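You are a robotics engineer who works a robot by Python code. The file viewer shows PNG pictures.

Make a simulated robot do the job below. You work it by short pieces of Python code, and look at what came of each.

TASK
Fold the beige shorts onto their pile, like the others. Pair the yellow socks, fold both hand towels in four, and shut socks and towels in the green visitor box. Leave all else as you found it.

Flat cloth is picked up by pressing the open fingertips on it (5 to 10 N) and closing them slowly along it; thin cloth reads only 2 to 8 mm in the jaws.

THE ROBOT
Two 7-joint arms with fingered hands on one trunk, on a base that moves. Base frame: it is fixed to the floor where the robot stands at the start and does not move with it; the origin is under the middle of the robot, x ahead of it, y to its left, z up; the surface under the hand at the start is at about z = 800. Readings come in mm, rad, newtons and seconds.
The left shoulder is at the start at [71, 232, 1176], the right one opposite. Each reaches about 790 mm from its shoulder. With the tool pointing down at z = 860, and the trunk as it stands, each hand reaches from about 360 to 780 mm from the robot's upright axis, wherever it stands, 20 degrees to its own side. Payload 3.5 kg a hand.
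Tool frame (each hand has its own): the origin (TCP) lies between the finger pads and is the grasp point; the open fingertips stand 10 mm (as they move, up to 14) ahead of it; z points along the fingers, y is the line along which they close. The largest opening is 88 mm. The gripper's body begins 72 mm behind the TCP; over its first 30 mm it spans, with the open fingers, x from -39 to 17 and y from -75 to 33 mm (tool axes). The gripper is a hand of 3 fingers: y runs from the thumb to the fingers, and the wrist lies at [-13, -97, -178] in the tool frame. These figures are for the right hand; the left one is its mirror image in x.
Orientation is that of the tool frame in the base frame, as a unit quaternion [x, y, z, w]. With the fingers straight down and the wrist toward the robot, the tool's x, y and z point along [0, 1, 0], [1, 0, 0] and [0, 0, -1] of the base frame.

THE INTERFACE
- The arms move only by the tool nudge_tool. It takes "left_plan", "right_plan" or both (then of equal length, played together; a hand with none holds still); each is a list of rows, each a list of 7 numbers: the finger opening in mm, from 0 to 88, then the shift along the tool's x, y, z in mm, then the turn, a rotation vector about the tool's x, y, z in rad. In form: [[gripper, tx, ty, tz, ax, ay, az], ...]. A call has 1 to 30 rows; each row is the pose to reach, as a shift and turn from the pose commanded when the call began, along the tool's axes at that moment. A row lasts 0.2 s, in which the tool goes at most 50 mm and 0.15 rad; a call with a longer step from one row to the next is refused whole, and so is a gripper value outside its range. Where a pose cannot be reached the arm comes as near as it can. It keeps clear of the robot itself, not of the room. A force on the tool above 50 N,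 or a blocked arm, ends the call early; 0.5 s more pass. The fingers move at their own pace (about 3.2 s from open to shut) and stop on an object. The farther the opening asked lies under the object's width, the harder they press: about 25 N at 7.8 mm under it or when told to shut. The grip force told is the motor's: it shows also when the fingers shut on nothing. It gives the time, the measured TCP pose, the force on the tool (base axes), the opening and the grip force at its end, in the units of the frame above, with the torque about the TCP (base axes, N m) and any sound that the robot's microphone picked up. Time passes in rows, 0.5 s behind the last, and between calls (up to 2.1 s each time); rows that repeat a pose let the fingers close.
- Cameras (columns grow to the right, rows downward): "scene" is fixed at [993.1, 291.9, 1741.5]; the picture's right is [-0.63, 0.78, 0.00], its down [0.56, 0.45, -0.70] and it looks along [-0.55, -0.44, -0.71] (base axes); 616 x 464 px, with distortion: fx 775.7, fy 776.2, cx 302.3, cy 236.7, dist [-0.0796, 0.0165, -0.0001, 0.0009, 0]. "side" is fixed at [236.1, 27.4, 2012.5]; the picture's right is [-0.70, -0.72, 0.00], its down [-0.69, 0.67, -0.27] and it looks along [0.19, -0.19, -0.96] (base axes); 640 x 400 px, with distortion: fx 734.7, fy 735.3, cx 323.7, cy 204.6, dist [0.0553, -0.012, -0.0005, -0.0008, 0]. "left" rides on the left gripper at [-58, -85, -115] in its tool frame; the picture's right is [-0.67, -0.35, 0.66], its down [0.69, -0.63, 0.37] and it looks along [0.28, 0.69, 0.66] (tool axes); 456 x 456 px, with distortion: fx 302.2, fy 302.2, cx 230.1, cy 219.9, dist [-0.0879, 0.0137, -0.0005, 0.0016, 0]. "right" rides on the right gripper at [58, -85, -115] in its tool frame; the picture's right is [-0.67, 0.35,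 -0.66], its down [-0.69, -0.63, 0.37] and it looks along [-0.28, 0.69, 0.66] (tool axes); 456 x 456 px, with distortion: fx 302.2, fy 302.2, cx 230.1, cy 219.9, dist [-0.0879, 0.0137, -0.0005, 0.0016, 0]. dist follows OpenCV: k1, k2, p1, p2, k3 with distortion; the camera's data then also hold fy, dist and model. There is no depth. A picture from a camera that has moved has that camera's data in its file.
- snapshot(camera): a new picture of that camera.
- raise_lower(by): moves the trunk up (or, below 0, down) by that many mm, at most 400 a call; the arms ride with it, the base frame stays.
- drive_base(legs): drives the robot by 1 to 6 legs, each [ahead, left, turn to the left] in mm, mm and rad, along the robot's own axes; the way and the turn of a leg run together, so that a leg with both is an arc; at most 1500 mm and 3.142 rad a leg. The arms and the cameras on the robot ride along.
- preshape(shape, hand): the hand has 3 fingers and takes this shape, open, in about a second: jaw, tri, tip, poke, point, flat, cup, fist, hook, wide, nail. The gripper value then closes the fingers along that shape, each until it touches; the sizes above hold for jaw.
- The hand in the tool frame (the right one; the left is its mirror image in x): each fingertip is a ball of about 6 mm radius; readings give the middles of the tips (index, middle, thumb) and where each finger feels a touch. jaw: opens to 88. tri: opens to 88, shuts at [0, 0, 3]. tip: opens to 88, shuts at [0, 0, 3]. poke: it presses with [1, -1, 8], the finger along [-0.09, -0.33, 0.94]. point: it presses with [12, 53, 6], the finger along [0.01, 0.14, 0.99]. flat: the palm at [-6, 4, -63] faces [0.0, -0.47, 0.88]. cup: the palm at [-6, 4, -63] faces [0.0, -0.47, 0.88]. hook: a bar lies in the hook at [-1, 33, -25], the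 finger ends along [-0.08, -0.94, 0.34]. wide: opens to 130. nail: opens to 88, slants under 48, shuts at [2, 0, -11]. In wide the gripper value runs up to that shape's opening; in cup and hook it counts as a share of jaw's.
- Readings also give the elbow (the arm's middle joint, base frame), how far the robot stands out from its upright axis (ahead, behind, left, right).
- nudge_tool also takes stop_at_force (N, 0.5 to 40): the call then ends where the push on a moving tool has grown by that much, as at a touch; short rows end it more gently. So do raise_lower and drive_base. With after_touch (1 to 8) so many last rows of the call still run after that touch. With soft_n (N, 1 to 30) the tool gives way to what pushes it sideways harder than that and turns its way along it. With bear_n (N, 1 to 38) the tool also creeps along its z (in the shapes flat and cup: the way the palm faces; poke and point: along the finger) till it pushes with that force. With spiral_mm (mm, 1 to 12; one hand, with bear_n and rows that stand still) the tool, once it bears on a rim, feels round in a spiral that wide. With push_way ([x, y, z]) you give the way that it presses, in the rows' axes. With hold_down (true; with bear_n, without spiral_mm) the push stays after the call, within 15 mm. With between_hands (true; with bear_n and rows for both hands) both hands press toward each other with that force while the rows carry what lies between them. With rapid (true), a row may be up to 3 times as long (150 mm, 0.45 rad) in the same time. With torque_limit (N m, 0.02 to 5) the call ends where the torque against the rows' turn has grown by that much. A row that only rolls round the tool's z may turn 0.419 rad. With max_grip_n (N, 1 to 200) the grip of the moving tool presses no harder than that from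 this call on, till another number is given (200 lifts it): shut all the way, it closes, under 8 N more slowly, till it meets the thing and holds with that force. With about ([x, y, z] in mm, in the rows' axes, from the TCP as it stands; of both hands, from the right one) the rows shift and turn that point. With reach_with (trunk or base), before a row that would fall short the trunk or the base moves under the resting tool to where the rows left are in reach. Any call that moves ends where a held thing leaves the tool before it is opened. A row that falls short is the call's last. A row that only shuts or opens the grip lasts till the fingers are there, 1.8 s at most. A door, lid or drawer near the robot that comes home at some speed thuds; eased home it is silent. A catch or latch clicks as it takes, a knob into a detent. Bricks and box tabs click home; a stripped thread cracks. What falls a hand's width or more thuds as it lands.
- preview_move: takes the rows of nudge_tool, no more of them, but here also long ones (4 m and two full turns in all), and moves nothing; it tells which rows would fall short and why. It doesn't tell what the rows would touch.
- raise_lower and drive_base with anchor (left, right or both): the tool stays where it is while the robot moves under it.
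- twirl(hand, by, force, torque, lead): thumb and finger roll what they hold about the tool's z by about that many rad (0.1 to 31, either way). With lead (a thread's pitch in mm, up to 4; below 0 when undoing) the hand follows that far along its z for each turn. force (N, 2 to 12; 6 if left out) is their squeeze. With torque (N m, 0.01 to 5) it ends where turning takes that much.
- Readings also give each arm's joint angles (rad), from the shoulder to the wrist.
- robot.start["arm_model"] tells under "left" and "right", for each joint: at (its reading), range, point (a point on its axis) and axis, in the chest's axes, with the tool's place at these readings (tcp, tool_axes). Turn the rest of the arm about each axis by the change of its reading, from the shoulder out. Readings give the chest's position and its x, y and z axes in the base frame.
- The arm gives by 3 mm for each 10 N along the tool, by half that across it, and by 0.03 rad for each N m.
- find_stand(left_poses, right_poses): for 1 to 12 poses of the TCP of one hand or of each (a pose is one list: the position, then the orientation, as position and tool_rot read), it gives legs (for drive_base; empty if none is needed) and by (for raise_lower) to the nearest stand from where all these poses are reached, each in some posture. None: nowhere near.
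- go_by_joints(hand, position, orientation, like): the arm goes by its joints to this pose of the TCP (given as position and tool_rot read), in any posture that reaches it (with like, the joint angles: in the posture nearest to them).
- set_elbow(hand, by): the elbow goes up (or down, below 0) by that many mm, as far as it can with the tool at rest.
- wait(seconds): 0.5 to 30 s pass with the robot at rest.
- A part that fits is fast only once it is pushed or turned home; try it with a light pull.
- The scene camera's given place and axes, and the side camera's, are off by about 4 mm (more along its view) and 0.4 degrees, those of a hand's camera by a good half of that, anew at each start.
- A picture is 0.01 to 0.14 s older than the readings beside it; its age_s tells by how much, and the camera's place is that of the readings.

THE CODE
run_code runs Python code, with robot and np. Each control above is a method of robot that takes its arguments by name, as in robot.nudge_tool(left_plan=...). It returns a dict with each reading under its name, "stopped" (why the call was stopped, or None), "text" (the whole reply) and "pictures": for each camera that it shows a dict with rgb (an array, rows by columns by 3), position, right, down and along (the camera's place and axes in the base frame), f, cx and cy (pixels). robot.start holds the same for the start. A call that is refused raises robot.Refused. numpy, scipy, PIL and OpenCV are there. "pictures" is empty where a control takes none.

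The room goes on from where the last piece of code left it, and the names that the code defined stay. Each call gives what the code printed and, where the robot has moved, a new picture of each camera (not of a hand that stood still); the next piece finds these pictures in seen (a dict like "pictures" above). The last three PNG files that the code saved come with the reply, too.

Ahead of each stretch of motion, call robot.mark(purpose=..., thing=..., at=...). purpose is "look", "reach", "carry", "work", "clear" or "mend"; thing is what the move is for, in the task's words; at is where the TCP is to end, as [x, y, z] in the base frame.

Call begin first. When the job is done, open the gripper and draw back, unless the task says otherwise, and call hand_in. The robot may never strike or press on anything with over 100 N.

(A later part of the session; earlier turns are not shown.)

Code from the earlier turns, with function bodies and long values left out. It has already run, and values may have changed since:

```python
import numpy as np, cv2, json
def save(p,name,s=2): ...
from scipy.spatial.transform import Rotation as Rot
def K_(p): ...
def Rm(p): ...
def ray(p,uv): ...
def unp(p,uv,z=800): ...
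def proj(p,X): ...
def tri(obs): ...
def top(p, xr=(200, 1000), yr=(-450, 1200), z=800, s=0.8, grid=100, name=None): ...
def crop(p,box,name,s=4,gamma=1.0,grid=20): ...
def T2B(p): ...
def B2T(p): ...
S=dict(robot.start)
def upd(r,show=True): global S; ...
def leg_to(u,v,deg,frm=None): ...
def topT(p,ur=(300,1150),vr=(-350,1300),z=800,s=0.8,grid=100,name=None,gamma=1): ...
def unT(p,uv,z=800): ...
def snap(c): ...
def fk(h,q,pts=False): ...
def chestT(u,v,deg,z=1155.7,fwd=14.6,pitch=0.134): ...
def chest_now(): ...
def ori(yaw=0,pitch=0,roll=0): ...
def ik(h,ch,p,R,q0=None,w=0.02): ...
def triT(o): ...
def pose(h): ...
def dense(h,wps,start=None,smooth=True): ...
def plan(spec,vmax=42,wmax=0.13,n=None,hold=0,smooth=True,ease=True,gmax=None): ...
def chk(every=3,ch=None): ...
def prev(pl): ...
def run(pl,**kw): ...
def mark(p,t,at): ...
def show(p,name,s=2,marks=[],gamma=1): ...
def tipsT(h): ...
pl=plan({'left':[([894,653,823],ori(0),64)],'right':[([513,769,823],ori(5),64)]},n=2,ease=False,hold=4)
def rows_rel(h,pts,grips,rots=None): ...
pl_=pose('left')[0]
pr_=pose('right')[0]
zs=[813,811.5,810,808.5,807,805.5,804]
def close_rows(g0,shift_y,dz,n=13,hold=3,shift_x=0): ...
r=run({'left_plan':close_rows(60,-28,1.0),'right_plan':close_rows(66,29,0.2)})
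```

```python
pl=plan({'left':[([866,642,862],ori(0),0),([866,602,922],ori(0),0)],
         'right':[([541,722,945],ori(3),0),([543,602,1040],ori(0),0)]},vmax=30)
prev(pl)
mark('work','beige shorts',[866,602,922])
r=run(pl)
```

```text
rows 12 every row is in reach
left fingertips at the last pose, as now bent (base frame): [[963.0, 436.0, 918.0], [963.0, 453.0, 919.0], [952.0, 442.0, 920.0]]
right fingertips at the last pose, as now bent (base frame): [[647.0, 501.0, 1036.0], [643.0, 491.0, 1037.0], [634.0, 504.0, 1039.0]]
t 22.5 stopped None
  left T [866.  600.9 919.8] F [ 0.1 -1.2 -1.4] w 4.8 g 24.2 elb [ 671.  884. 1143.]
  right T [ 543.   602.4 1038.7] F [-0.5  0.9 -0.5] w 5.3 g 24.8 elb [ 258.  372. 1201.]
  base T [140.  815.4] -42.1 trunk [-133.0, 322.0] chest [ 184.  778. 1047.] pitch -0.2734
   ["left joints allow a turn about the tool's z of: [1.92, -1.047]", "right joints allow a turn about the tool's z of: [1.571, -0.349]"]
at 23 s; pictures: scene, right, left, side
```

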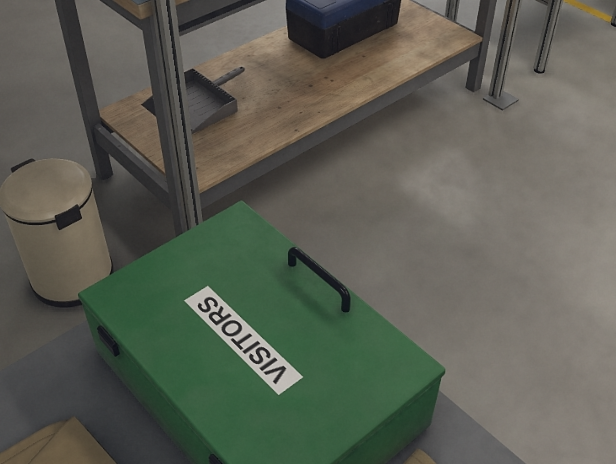

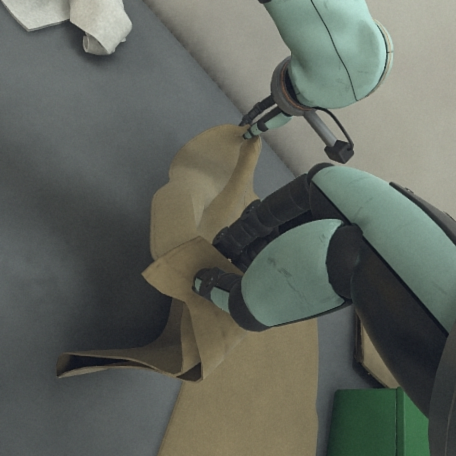

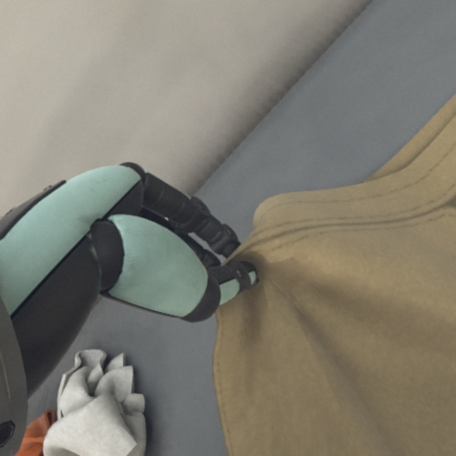

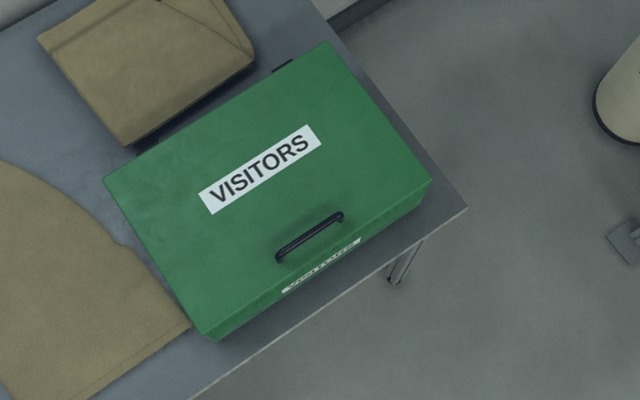

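```python
mark('work','beige shorts',[866,362,922])
r=upd(robot.drive_base(legs=[leg_to(140,577,-42.1)]))
```

```text
t 25.2 stopped None
  left T [865.9 368.7 920.4] F [-0.5 -1.1 -1.1] w 4.8 g 25.6 elb [ 669.  650. 1143.]
  right T [ 542.1  367.9 1039.2] F [0.2 1.8 0.6] w 5.3 g 25.4 elb [ 260.  135. 1201.]
  base T [136.  576.5] -41.6 trunk [-133.0, 322.0] chest [ 183.  540. 1047.] pitch -0.2733
at 25 s; pictures: scene, right, left, side
```

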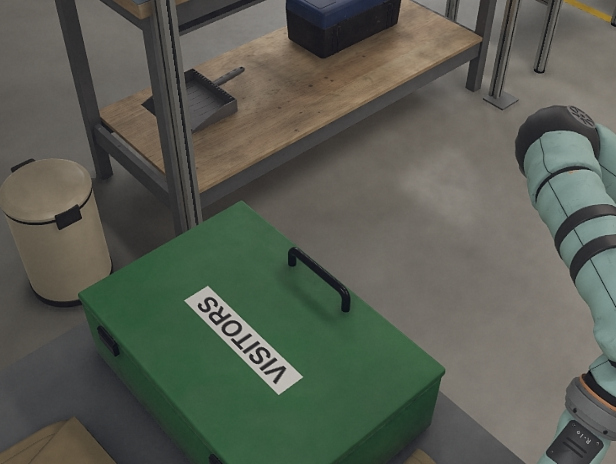

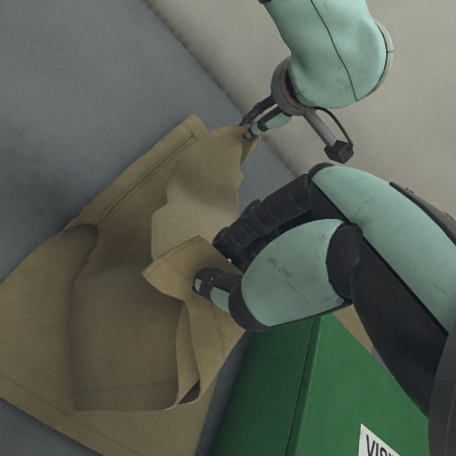

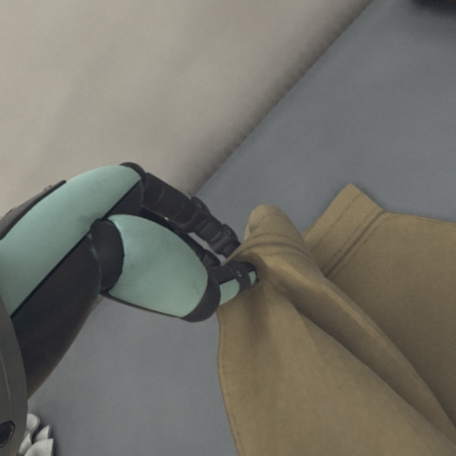

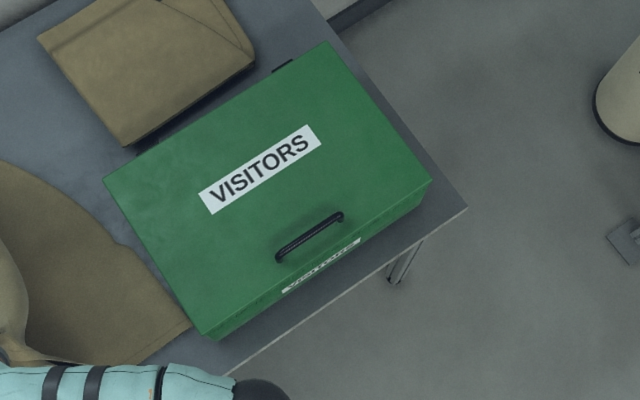

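```python
P4=dict(seen)
show(P4['right'],'h_right.png',2,gamma=0.8); show(P4['left'],'h_left.png',2,gamma=0.8)
topT(P4['side'],name='t_side.png',ur=(300,1100),vr=(-350,600),s=1.2,z=804,gamma=0.8)
print(S['left_joint angles'],S['right_joint angles'])
print('waist R corner',unT(P4['left'],(351,183),804),unT(P4['left'],(383,210),804), 'waist top',unT(P4['right'],(193,115),808))
ch=chest_now()
for h,p in [('left',[866,315,840]),('right',[541,215,850]),('right',[541,230,960])]:
  for yaw in [-30,0,30]:
    for roll in [0,30,60,90]:
        q,e,er,P=ik(h,ch,p,ori(yaw,0,roll)); print(h,p,yaw,roll,round(e,1),q.round(2),'el',P[3].round(),'wr',P[5].round())
```

```text
[1.991, 1.155, -1.717, 1.405, 1.709, -1.531, 1.927] [2.246, 0.658, -1.255, 1.84, -2.072, 1.477, -2.506]
waist R corner [945.66989476 291.88843281 804.        ] [905.71280537 290.90044983 804.        ] waist top [949.13880088 449.48925313 808.        ]
left [866, 315, 840] -30 0 0.0 [ 1.78  1.06 -1.64  1.27  1.52 -1.03  1.3 ] el [ 681.  632. 1087.] wr [ 788.  374. 1018.]
left [866, 315, 840] -30 30 0.0 [ 1.88  0.8  -1.81  1.13  1.49 -1.45  1.38] el [ 658.  556. 1090.] wr [ 743.  296. 1000.]
left [866, 315, 840] -30 60 0.0 [ 1.84  0.5  -1.96  0.84  1.47 -1.76  1.32] el [ 617.  484. 1051.] wr [708. 236. 940.]
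left [866, 315, 840] -30 90 2.5 [ 1.58  0.14 -1.66  0.2   0.8  -1.79  0.93] el [541. 439. 950.] wr [691. 214. 854.]
left [866, 315, 840] 0 0 0.0 [ 1.85  0.91 -1.73  1.17  1.6  -1.39  1.94] el [ 670.  587. 1093.] wr [ 769.  328. 1018.]
left [866, 315, 840] 0 30 0.0 [ 1.81  0.42 -1.74  0.4   1.74 -1.79  1.53] el [ 602.  467. 1040.] wr [ 769.  237. 1000.]
left [866, 315, 840] 0 60 29.1 [ 1.72  0.23 -1.56  0.2   1.36 -1.99  1.32] el [ 562.  438. 1001.] wr [732. 211. 952.]
left [866, 315, 840] 0 90 52.1 [ 1.62  0.16 -1.58  0.2   1.08 -2.13  1.1 ] el [547. 437. 966.] wr [702. 209. 885.]
left [866, 315, 840] 30 0 0.0 [ 1.87  0.69 -1.79  0.83  1.88 -1.74  2.36] el [ 645.  526. 1079.] wr [ 776.  277. 1018.]
left [866, 315, 840] 30 30 29.7 [ 1.79  0.35 -1.54  0.2   1.78 -2.07  1.94] el [ 586.  453. 1031.] wr [ 779.  241. 1008.]
left [866, 315, 840] 30 60 70.7 [ 1.75  0.29 -1.55  0.2   1.75 -2.34  1.79] el [ 575.  445. 1015.] wr [756. 226. 977.]
left [866, 315, 840] 30 90 103.2 [ 1.66  0.22 -1.55  0.2   1.58 -2.58  1.51] el [559. 441. 983.] wr [726. 216. 916.]
right [541, 215, 850] -30 0 0.0 [ 1.86  0.78 -1.52  1.92 -2.6   1.46 -2.05] el [ 236.   73. 1093.] wr [ 451.  252. 1028.]
right [541, 215, 850] -30 30 0.0 [ 1.43  0.94 -1.15  1.98 -2.51  1.05 -1.94] el [ 155.   39. 1003.] wr [407. 177. 998.]
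right [541, 215, 850] -30 60 0.0 [ 0.98  0.88 -0.79  1.9  -2.17  0.63 -2.09] el [ 98.  60. 903.] wr [377. 125. 928.]
right [541, 215, 850] -30 90 0.0 [ 1.2   0.97 -1.35  1.74 -1.96 -0.43 -1.35] el [112.  43. 949.] wr [368. 109. 837.]
right [541, 215, 850] 0 0 0.0 [ 1.77  0.88 -1.44  1.89 -2.31  1.07 -2.57] el [ 203.   53. 1077.] wr [ 444.  202. 1028.]
right [541, 215, 850] 0 30 0.0 [ 1.43  0.9  -1.09  1.7  -1.75  0.94 -2.95] el [166.  43. 999.] wr [444. 115. 998.]
right [541, 215, 850] 0 60 12.8 [ 1.11  0.79 -0.76  1.63 -1.57  0.98 -2.97] el [141.  63. 915.] wr [426.  82. 945.]
right [541, 215, 850] 0 90 21.4 [ 0.83  0.49 -0.37  1.51 -1.57  1.19 -2.97] el [138. 132. 823.] wr [413.  67. 874.]
right [541, 215, 850] 30 0 9.1 [ 2.21  0.84 -2.06  1.84 -1.57  0.32 -2.97] el [ 221.   90. 1180.] wr [ 444.  177. 1021.]
right [541, 215, 850] 30 30 33.1 [ 1.78  0.94 -1.54  1.81 -1.57  0.66 -2.97] el [ 187.   47. 1081.] wr [ 443.  156. 1008.]
right [541, 215, 850] 30 60 50.2 [ 1.27  0.8  -0.9   1.65 -1.57  1.11 -2.97] el [168.  56. 952.] wr [448. 109. 979.]
right [541, 215, 850] 30 90 54.8 [ 0.97  0.49 -0.44  1.4  -1.57  1.51 -2.97] el [172. 119. 850.] wr [449.  64. 900.]
right [541, 230, 960] -30 0 0.0 [ 2.1   0.83 -1.44  1.9  -2.35  1.56 -2.17] el [ 228.   88. 1164.] wr [ 451.  267. 1138.]
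right [541, 230, 960] -30 30 0.0 [ 1.69  1.   -1.11  2.01 -2.28  1.19 -1.97] el [ 166.   39. 1078.] wr [ 407.  192. 1108.]
right [541, 230, 960] -30 60 0.0 [ 1.18  0.94 -0.71  2.03 -2.19  0.85 -1.93] el [119.  41. 957.] wr [ 377.  140. 1038.]
right [541, 230, 960] -30 90 0.0 [ 1.15  1.03 -0.98  1.96 -1.6  -0.01 -1.84] el [ 94.  38. 958.] wr [368. 124. 947.]
right [541, 230, 960] 0 0 0.0 [ 1.96  0.92 -1.33  1.88 -2.1   1.25 -2.7 ] el [ 202.   63. 1136.] wr [ 444.  217. 1138.]
right [541, 230, 960] 0 30 0.0 [ 1.62  0.94 -1.01  1.74 -1.71  1.13 -2.88] el [ 176.   41. 1054.] wr [ 444.  130. 1108.]
right [541, 230, 960] 0 60 2.8 [ 1.24  0.76 -0.61  1.62 -1.57  1.21 -2.97] el [169.  59. 945.] wr [ 440.   75. 1040.]
right [541, 230, 960] 0 90 4.9 [ 0.97  0.44 -0.26  1.52 -1.57  1.35 -2.97] el [178. 125. 847.] wr [436.  59. 954.]
right [541, 230, 960] 30 0 15.6 [ 2.33  0.96 -1.86  1.92 -1.57  0.58 -2.97] el [ 185.   92. 1217.] wr [ 433.  204. 1123.]
right [541, 230, 960] 30 30 34.7 [ 1.78  0.97 -1.22  1.82 -1.57  0.97 -2.97] el [ 180.   45. 1094.] wr [ 442.  162. 1109.]
right [541, 230, 960] 30 60 43.7 [ 1.33  0.73 -0.66  1.62 -1.57  1.37 -2.97] el [190.  61. 963.] wr [ 456.  100. 1064.]
right [541, 230, 960] 30 90 39.0 [ 1.1   0.42 -0.3   1.38 -1.57  1.68 -2.97] el [211. 122. 873.] wr [472.  60. 975.]
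at 25 s; pictures: h_right.png, h_left.png, t_side.png
```

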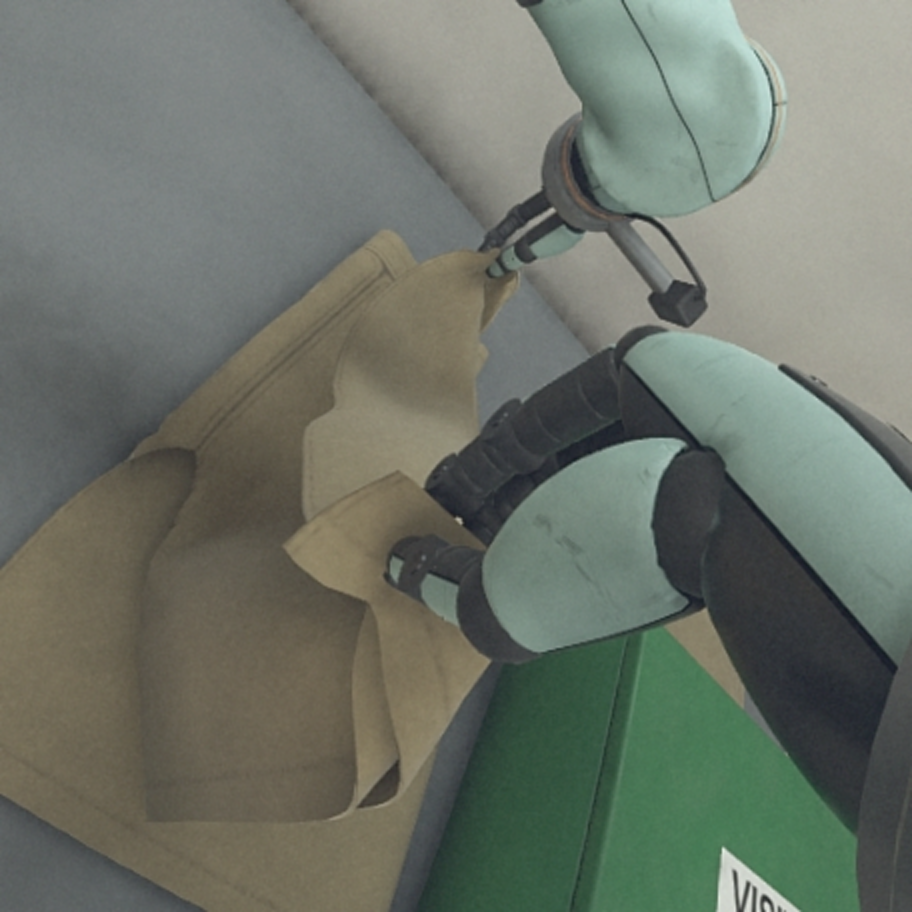

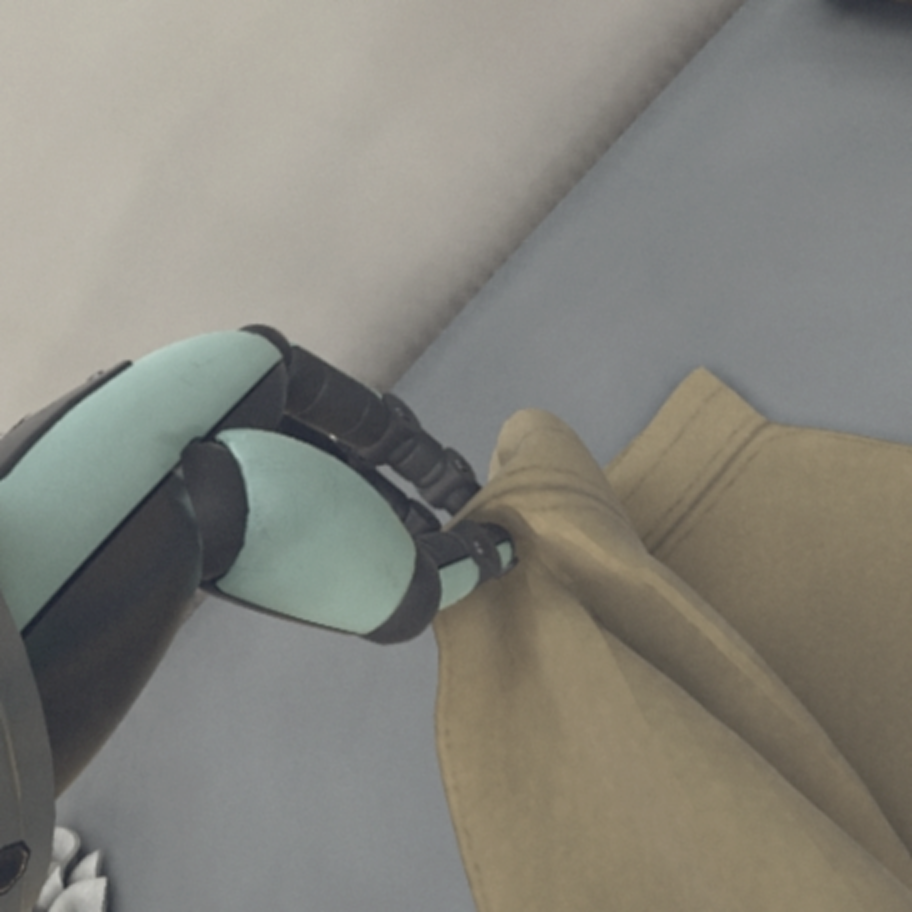

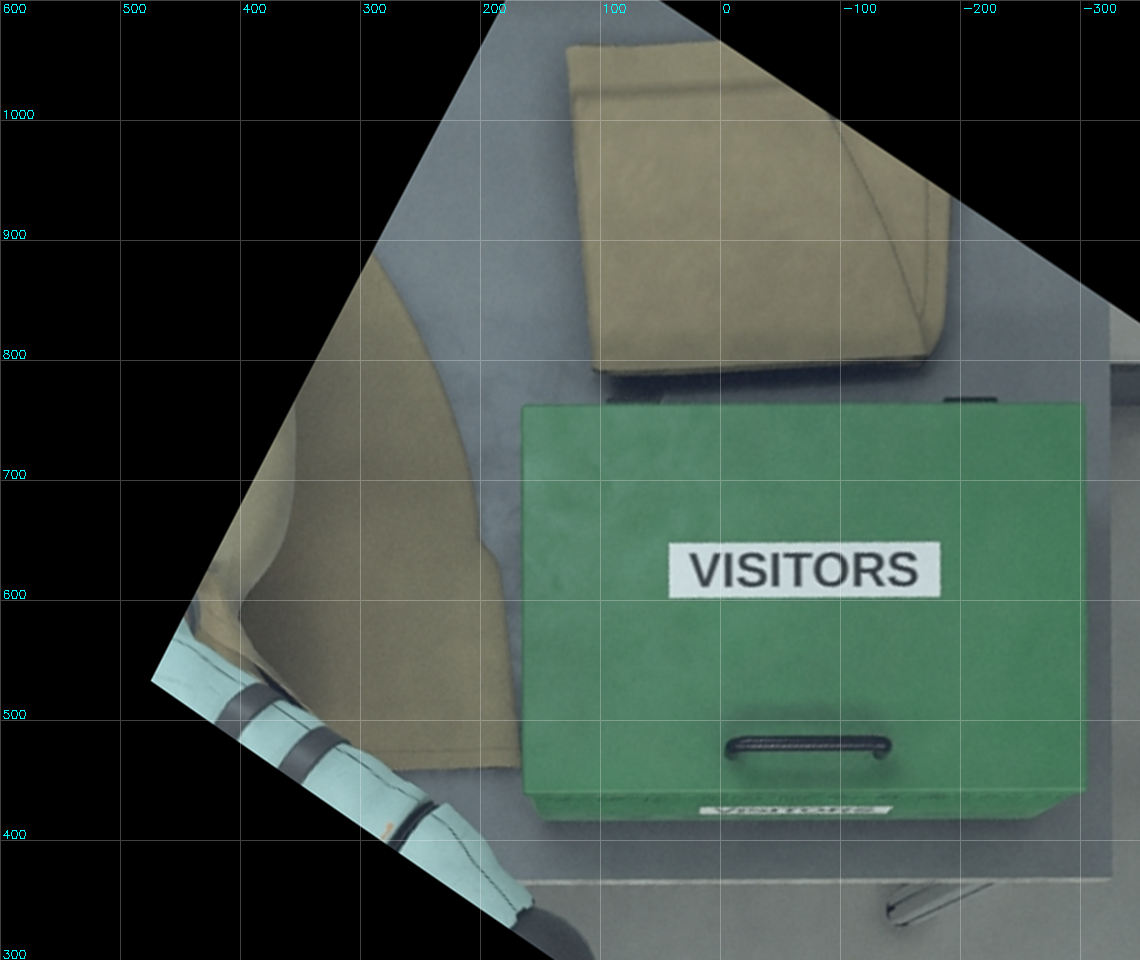

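```python
pl=plan({'left':[([866,338,885],ori(-8,0,20),0),([866,318,842],ori(-14,0,38),0)],
         'right':[([547,280,1000],ori(-8,0,25),0),([553,218,938],ori(-14,0,45),0)]},vmax=25,wmax=0.1)
prev(pl); chk(4)
```

```text
rows 11 every row is in reach
left fingertips at the last pose, as now bent (base frame): [[917.0, 159.0, 836.0], [914.0, 172.0, 847.0], [904.0, 164.0, 839.0]]
right fingertips at the last pose, as now bent (base frame): [[593.0, 121.0, 938.0], [587.0, 113.0, 928.0], [579.0, 123.0, 939.0]]
left 0 [866. 367. 919.] err 0.0 [ 1.98  1.13 -1.72  1.37  1.71 -1.54  1.91] el [ 672.  643. 1139.] wr [ 769.  376. 1097.]
left 4 [866. 344. 894.] err 0.0 [ 1.96  0.91 -1.76  1.15  1.73 -1.65  1.74] el [ 663.  581. 1121.] wr [ 765.  318. 1068.]
left 8 [866. 323. 854.] err 0.0 [ 1.88  0.64 -1.82  0.85  1.69 -1.73  1.54] el [ 636.  512. 1078.] wr [ 752.  258. 1009.]
left 10 [866. 318. 842.] err 0.0 [ 1.85  0.56 -1.83  0.74  1.67 -1.73  1.47] el [ 625.  495. 1062.] wr [748. 245. 990.]
right 0 [ 542.  363. 1038.] err 0.0 [ 2.22  0.68 -1.25  1.84 -2.07  1.46 -2.51] el [ 260.  129. 1195.] wr [ 445.  347. 1216.]
right 4 [ 546.  297. 1010.] err 0.0 [ 1.91  0.86 -1.13  1.87 -1.98  1.25 -2.46] el [ 214.   66. 1123.] wr [ 441.  236. 1173.]
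right 8 [551. 233. 956.] err 0.0 [ 1.53  0.96 -0.98  1.82 -1.81  0.97 -2.51] el [ 163.   37. 1036.] wr [ 429.  133. 1084.]
right 10 [553. 218. 938.] err 0.0 [ 1.44  0.96 -0.95  1.78 -1.74  0.9  -2.55] el [ 152.   36. 1013.] wr [ 426.  111. 1055.]
at 28 s; pictures: scene, side
```

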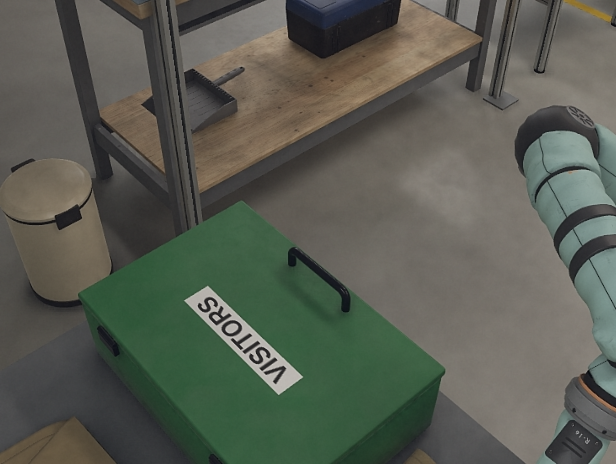

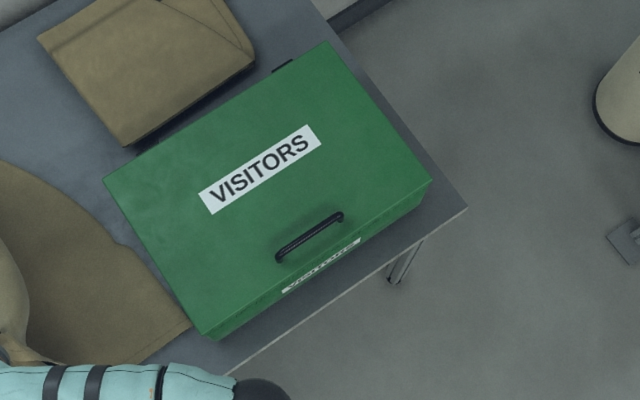

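```python
mark('work','beige shorts',[866,318,842])
r=run(pl)
P5={c:snap(c) for c in ['left','right','side']}
show(P5['right'],'h_right.png',2,gamma=0.8); show(P5['left'],'h_left.png',2,gamma=0.8)
topT(P5['side'],name='t_side.png',ur=(300,1100),vr=(-350,600),s=1.2,z=804,gamma=0.8)
```

```text
t 30.9 stopped None
  left T [865.8 317.  841.4] F [-0.3 -1.3 -0.2] w 4.8 g 25.2 elb [ 626.  500. 1066.]
  right T [552.5 217.8 937.3] F [-0.6  1.8  1.3] w 5.2 g 24.5 elb [ 149.   36. 1016.]
  base T [135.9 576.7] -41.6 trunk [-133.0, 322.0] chest [ 182.  539. 1047.] pitch -0.2739
   ["left joints allow a turn about the tool's z of: [1.047, -0.349]", "right joints allow a turn about the tool's z of: [2.618, -0.175]"]
at 31 s; pictures: scene, right, left, side, h_right.png, h_left.png, t_side.png
```

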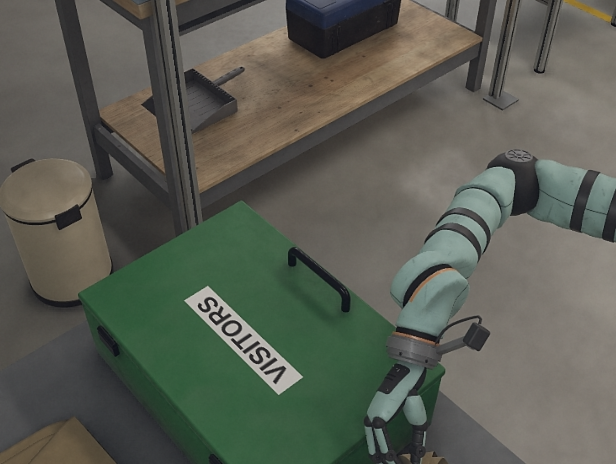

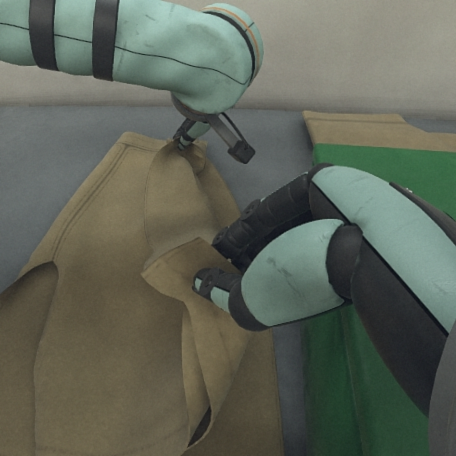

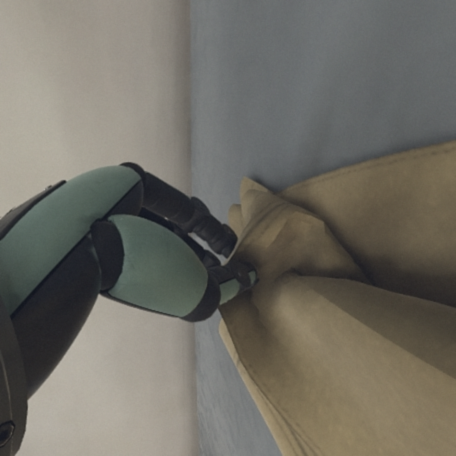

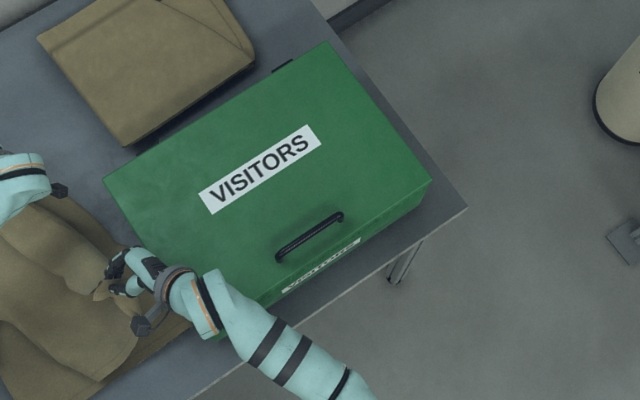

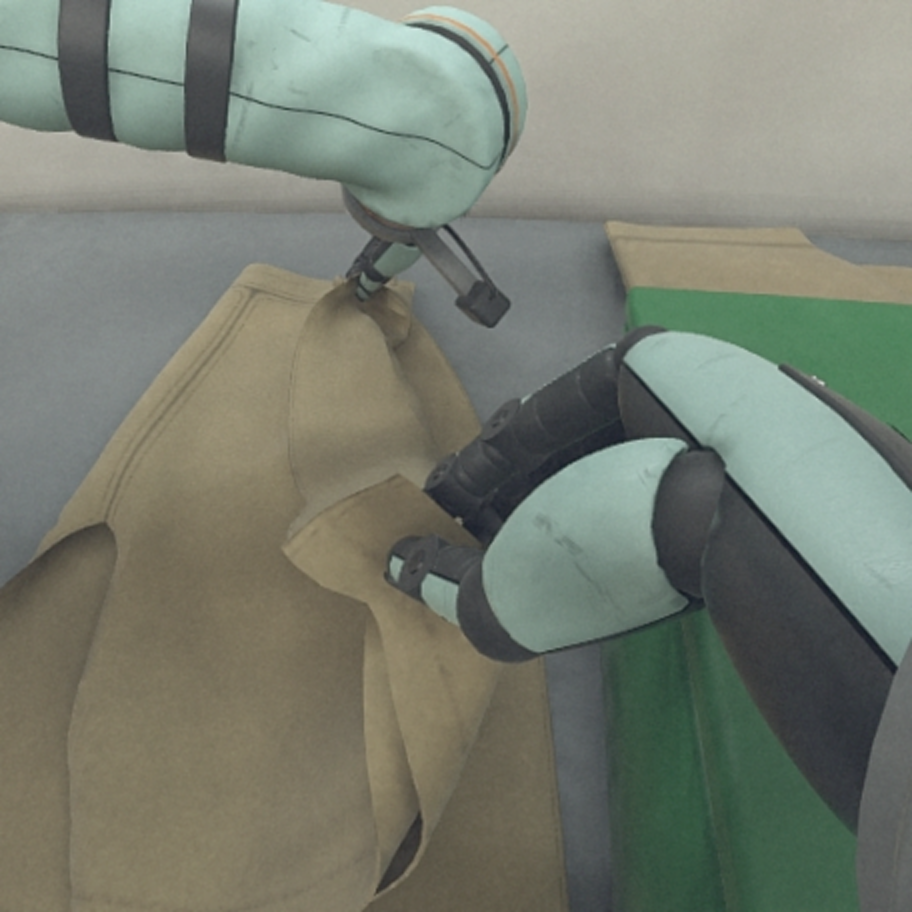

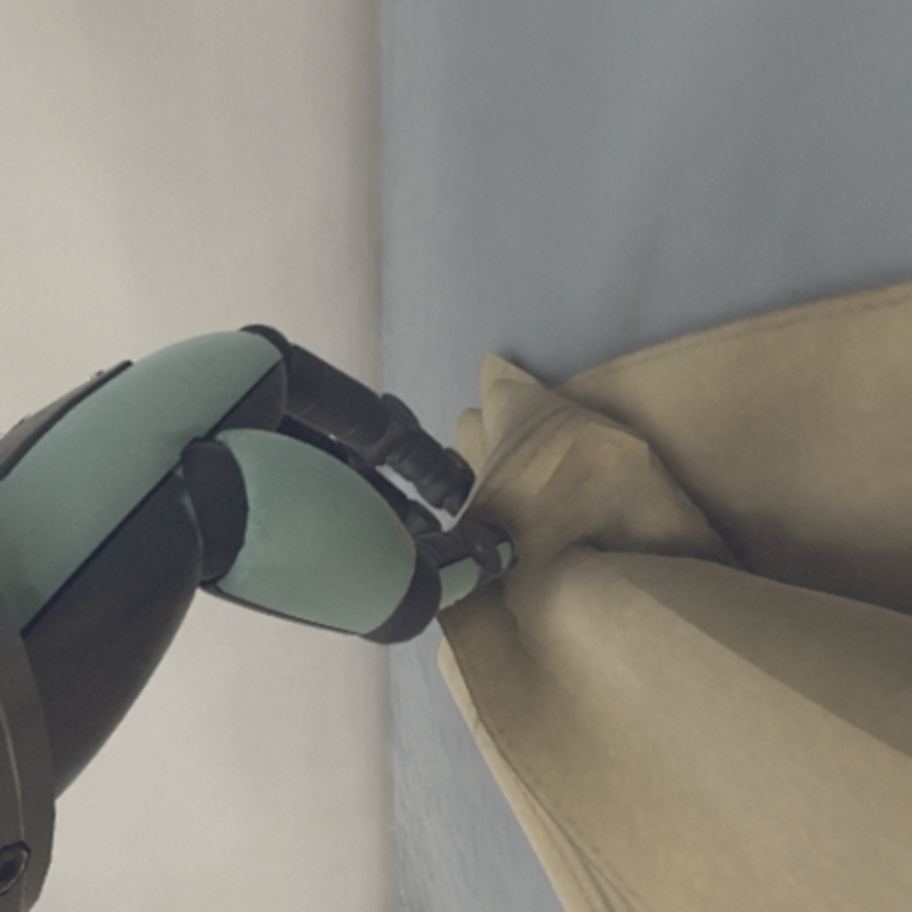

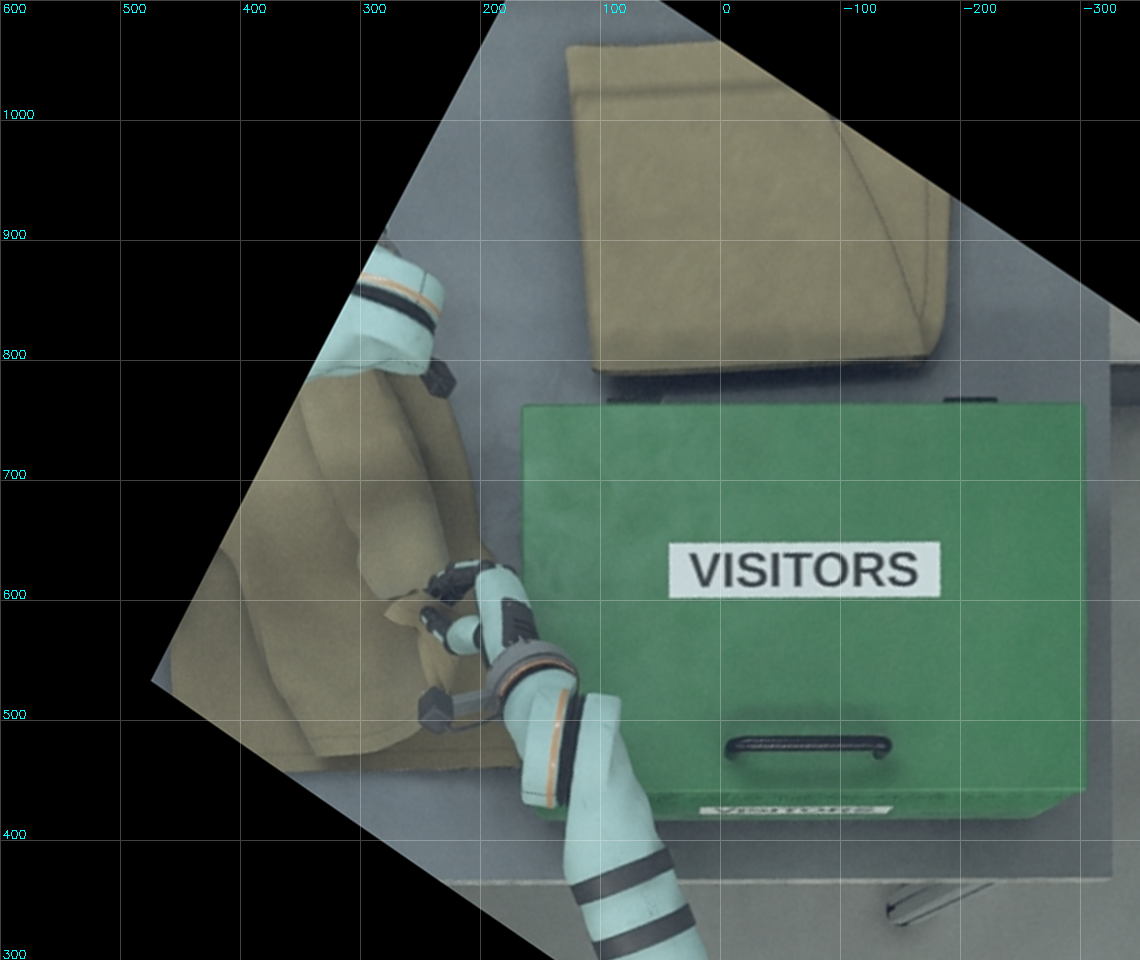

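```python
pl=plan({'left':[([876,316,838],ori(-14,0,38),22),([888,312,838],ori(-14,0,35),48),([868,320,900],ori(-20,0,15),60),([830,360,960],ori(-25,0,0),64)]},vmax=30,gmax=5.5)
prev(pl)
mark('clear','beige shorts',[830,360,960])
r=run(pl)
P6={c:snap(c) for c in ['left','right','side']}
show(P6['right'],'h_right.png',2,gamma=0.8); show(P6['left'],'h_left.png',2,gamma=0.8)
topT(P6['side'],name='t_side.png',ur=(300,1100),vr=(-350,600),s=1.2,z=804,gamma=0.8)
```

```text
rows 17 every row is in reach
left fingertips at the last pose, as now bent (base frame): [[885.0, 204.0, 957.0], [887.0, 220.0, 959.0], [875.0, 212.0, 960.0]]
t 34.8 stopped None
  left T [830.1 361.2 960.3] F [-0.3 -0.4 -0.6] w 62.4 g 0.1 elb [ 666.  693. 1152.]
  right T [553.  218.3 937.2] F [-0.9  0.7  1.6] w 5.2 g 25.2 elb [ 149.   35. 1015.]
  base T [135.9 576.7] -41.6 trunk [-133.0, 322.0] chest [ 182.  539. 1047.] pitch -0.274
   ["left joints allow a turn about the tool's z of: [1.745, -1.571]"]
at 35 s; pictures: scene, left, side, h_right.png, h_left.png, t_side.png
```

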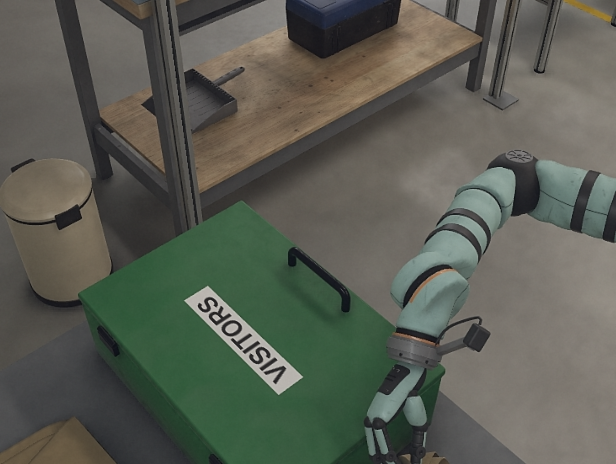

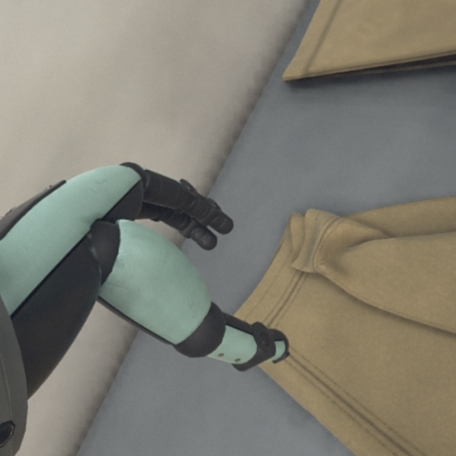

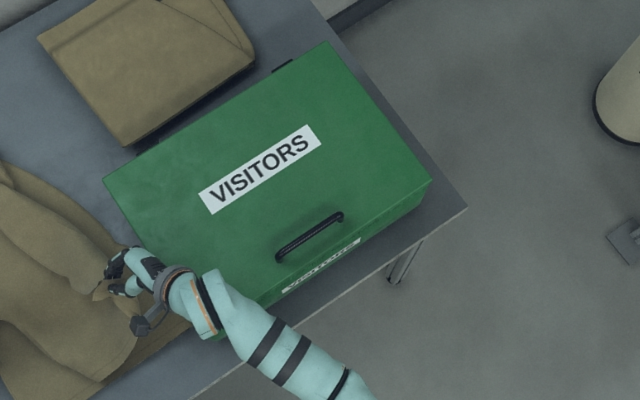

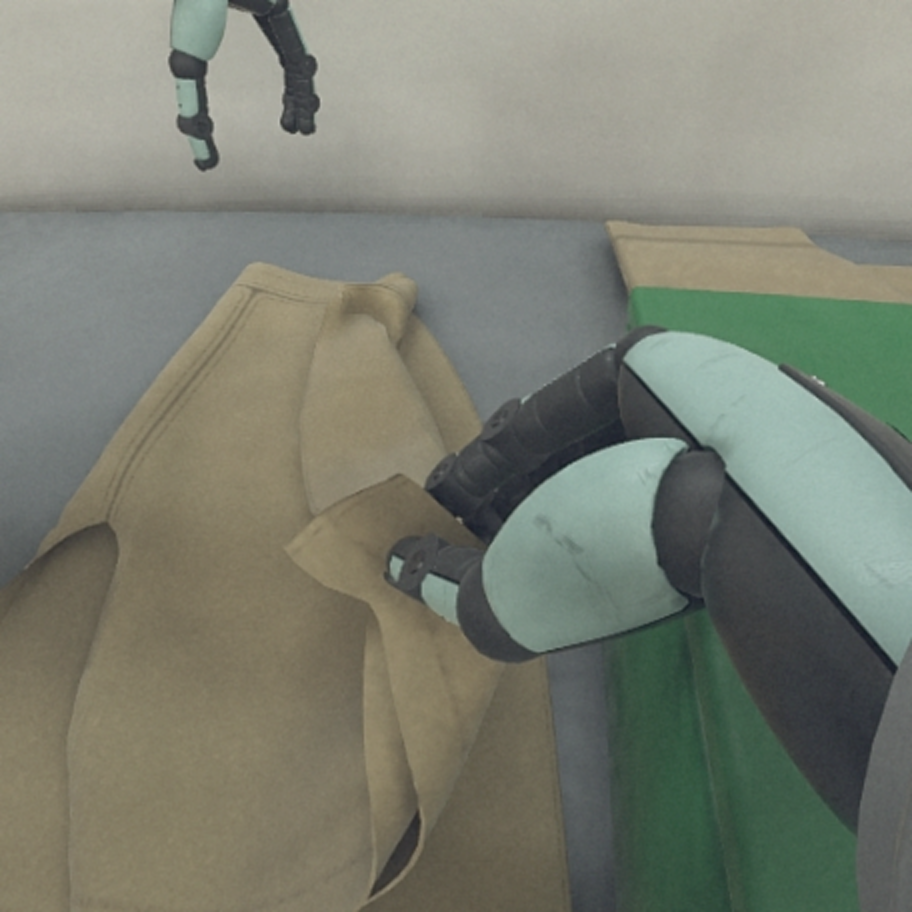

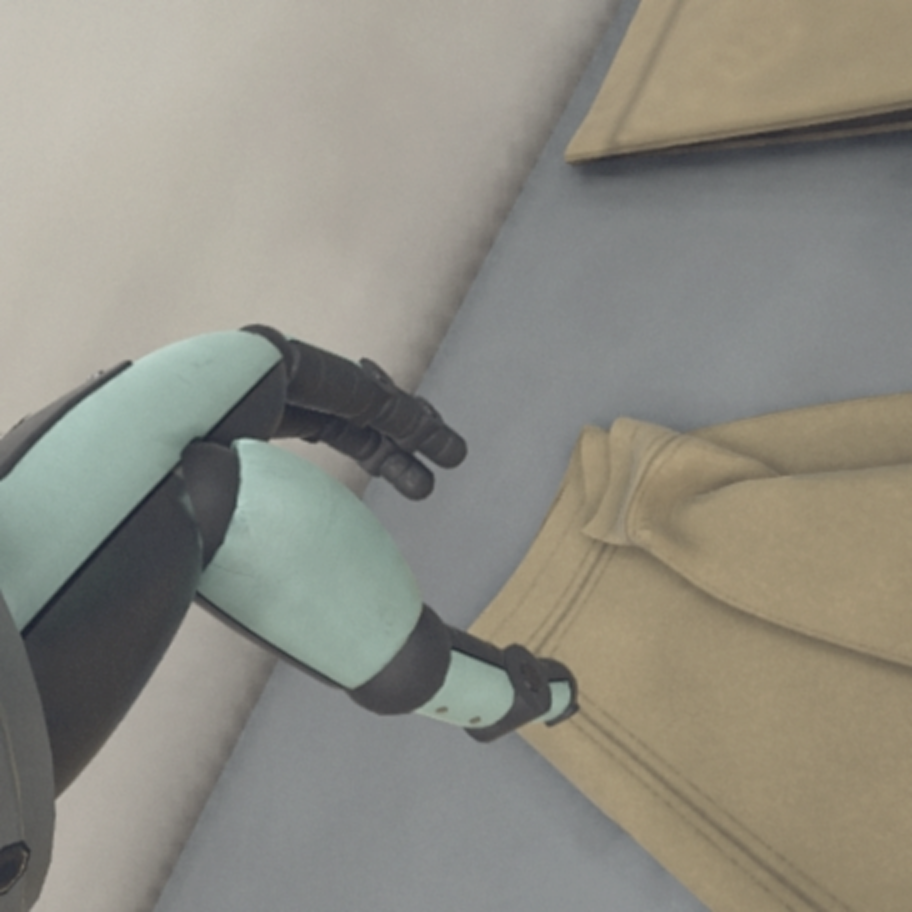

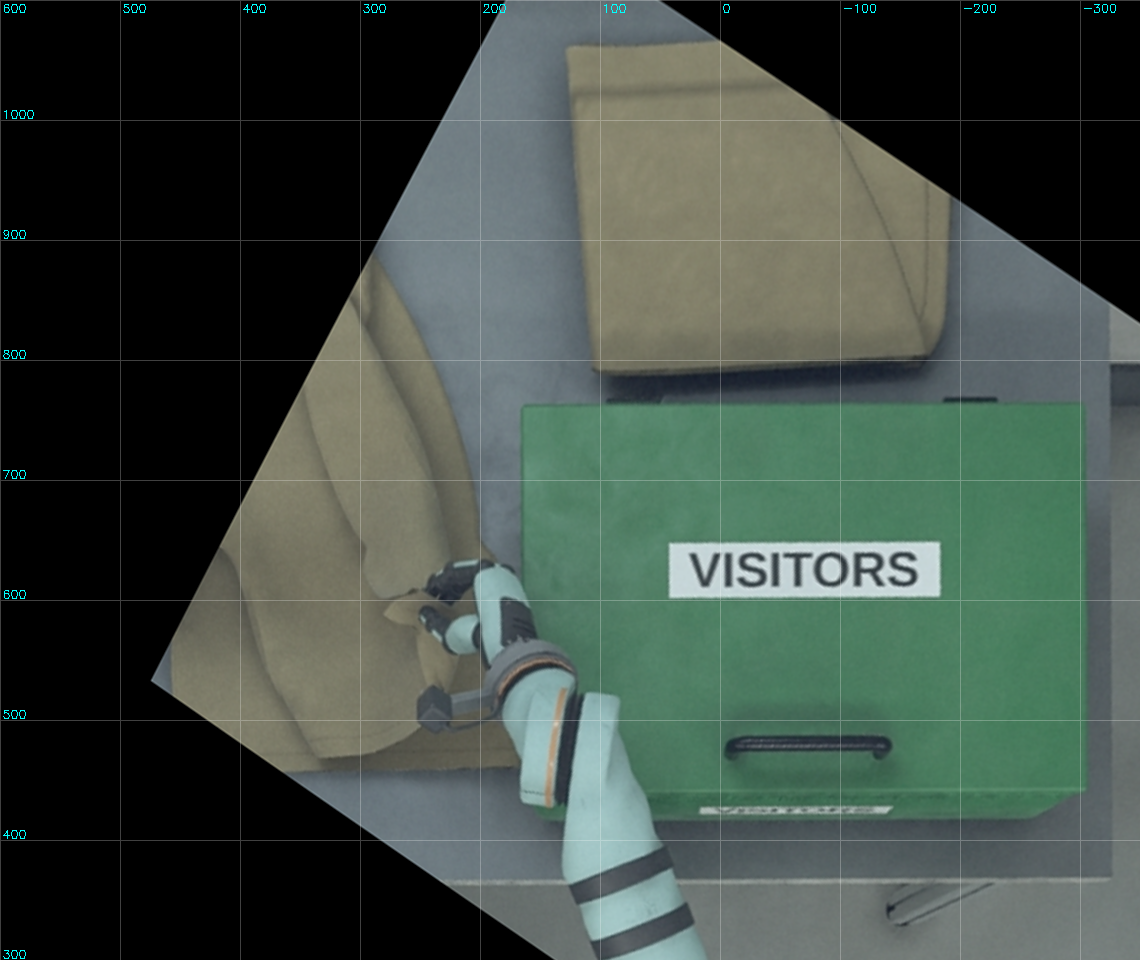

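```python
topT(P6['left'],name='t_left.png',ur=(400,1050),vr=(100,650),s=1.6,z=812,grid=50,gamma=0.9)
topT(P6['right'],name='t_right.png',ur=(400,1050),vr=(100,650),s=1.6,z=812,grid=50,gamma=0.9)
print(triT([(P6['left'],(292,266)),(P6['right'],(171,143))]))
print(triT([(P6['left'],(269,327)),(P6['right'],(124,145))]))
print(triT([(P6['right'],(58,266)),(P6['side'],(11,321))]))
```

```text
(array([895.7, 347.1, 829.2]), [2.0, 2.0])
(array([879.7, 412.9, 834.2]), [9.8, 9.8])
(array([623.6, 394.3, 834.9]), [1.8, 1.8])
at 35 s; pictures: t_left.png, t_right.png
```

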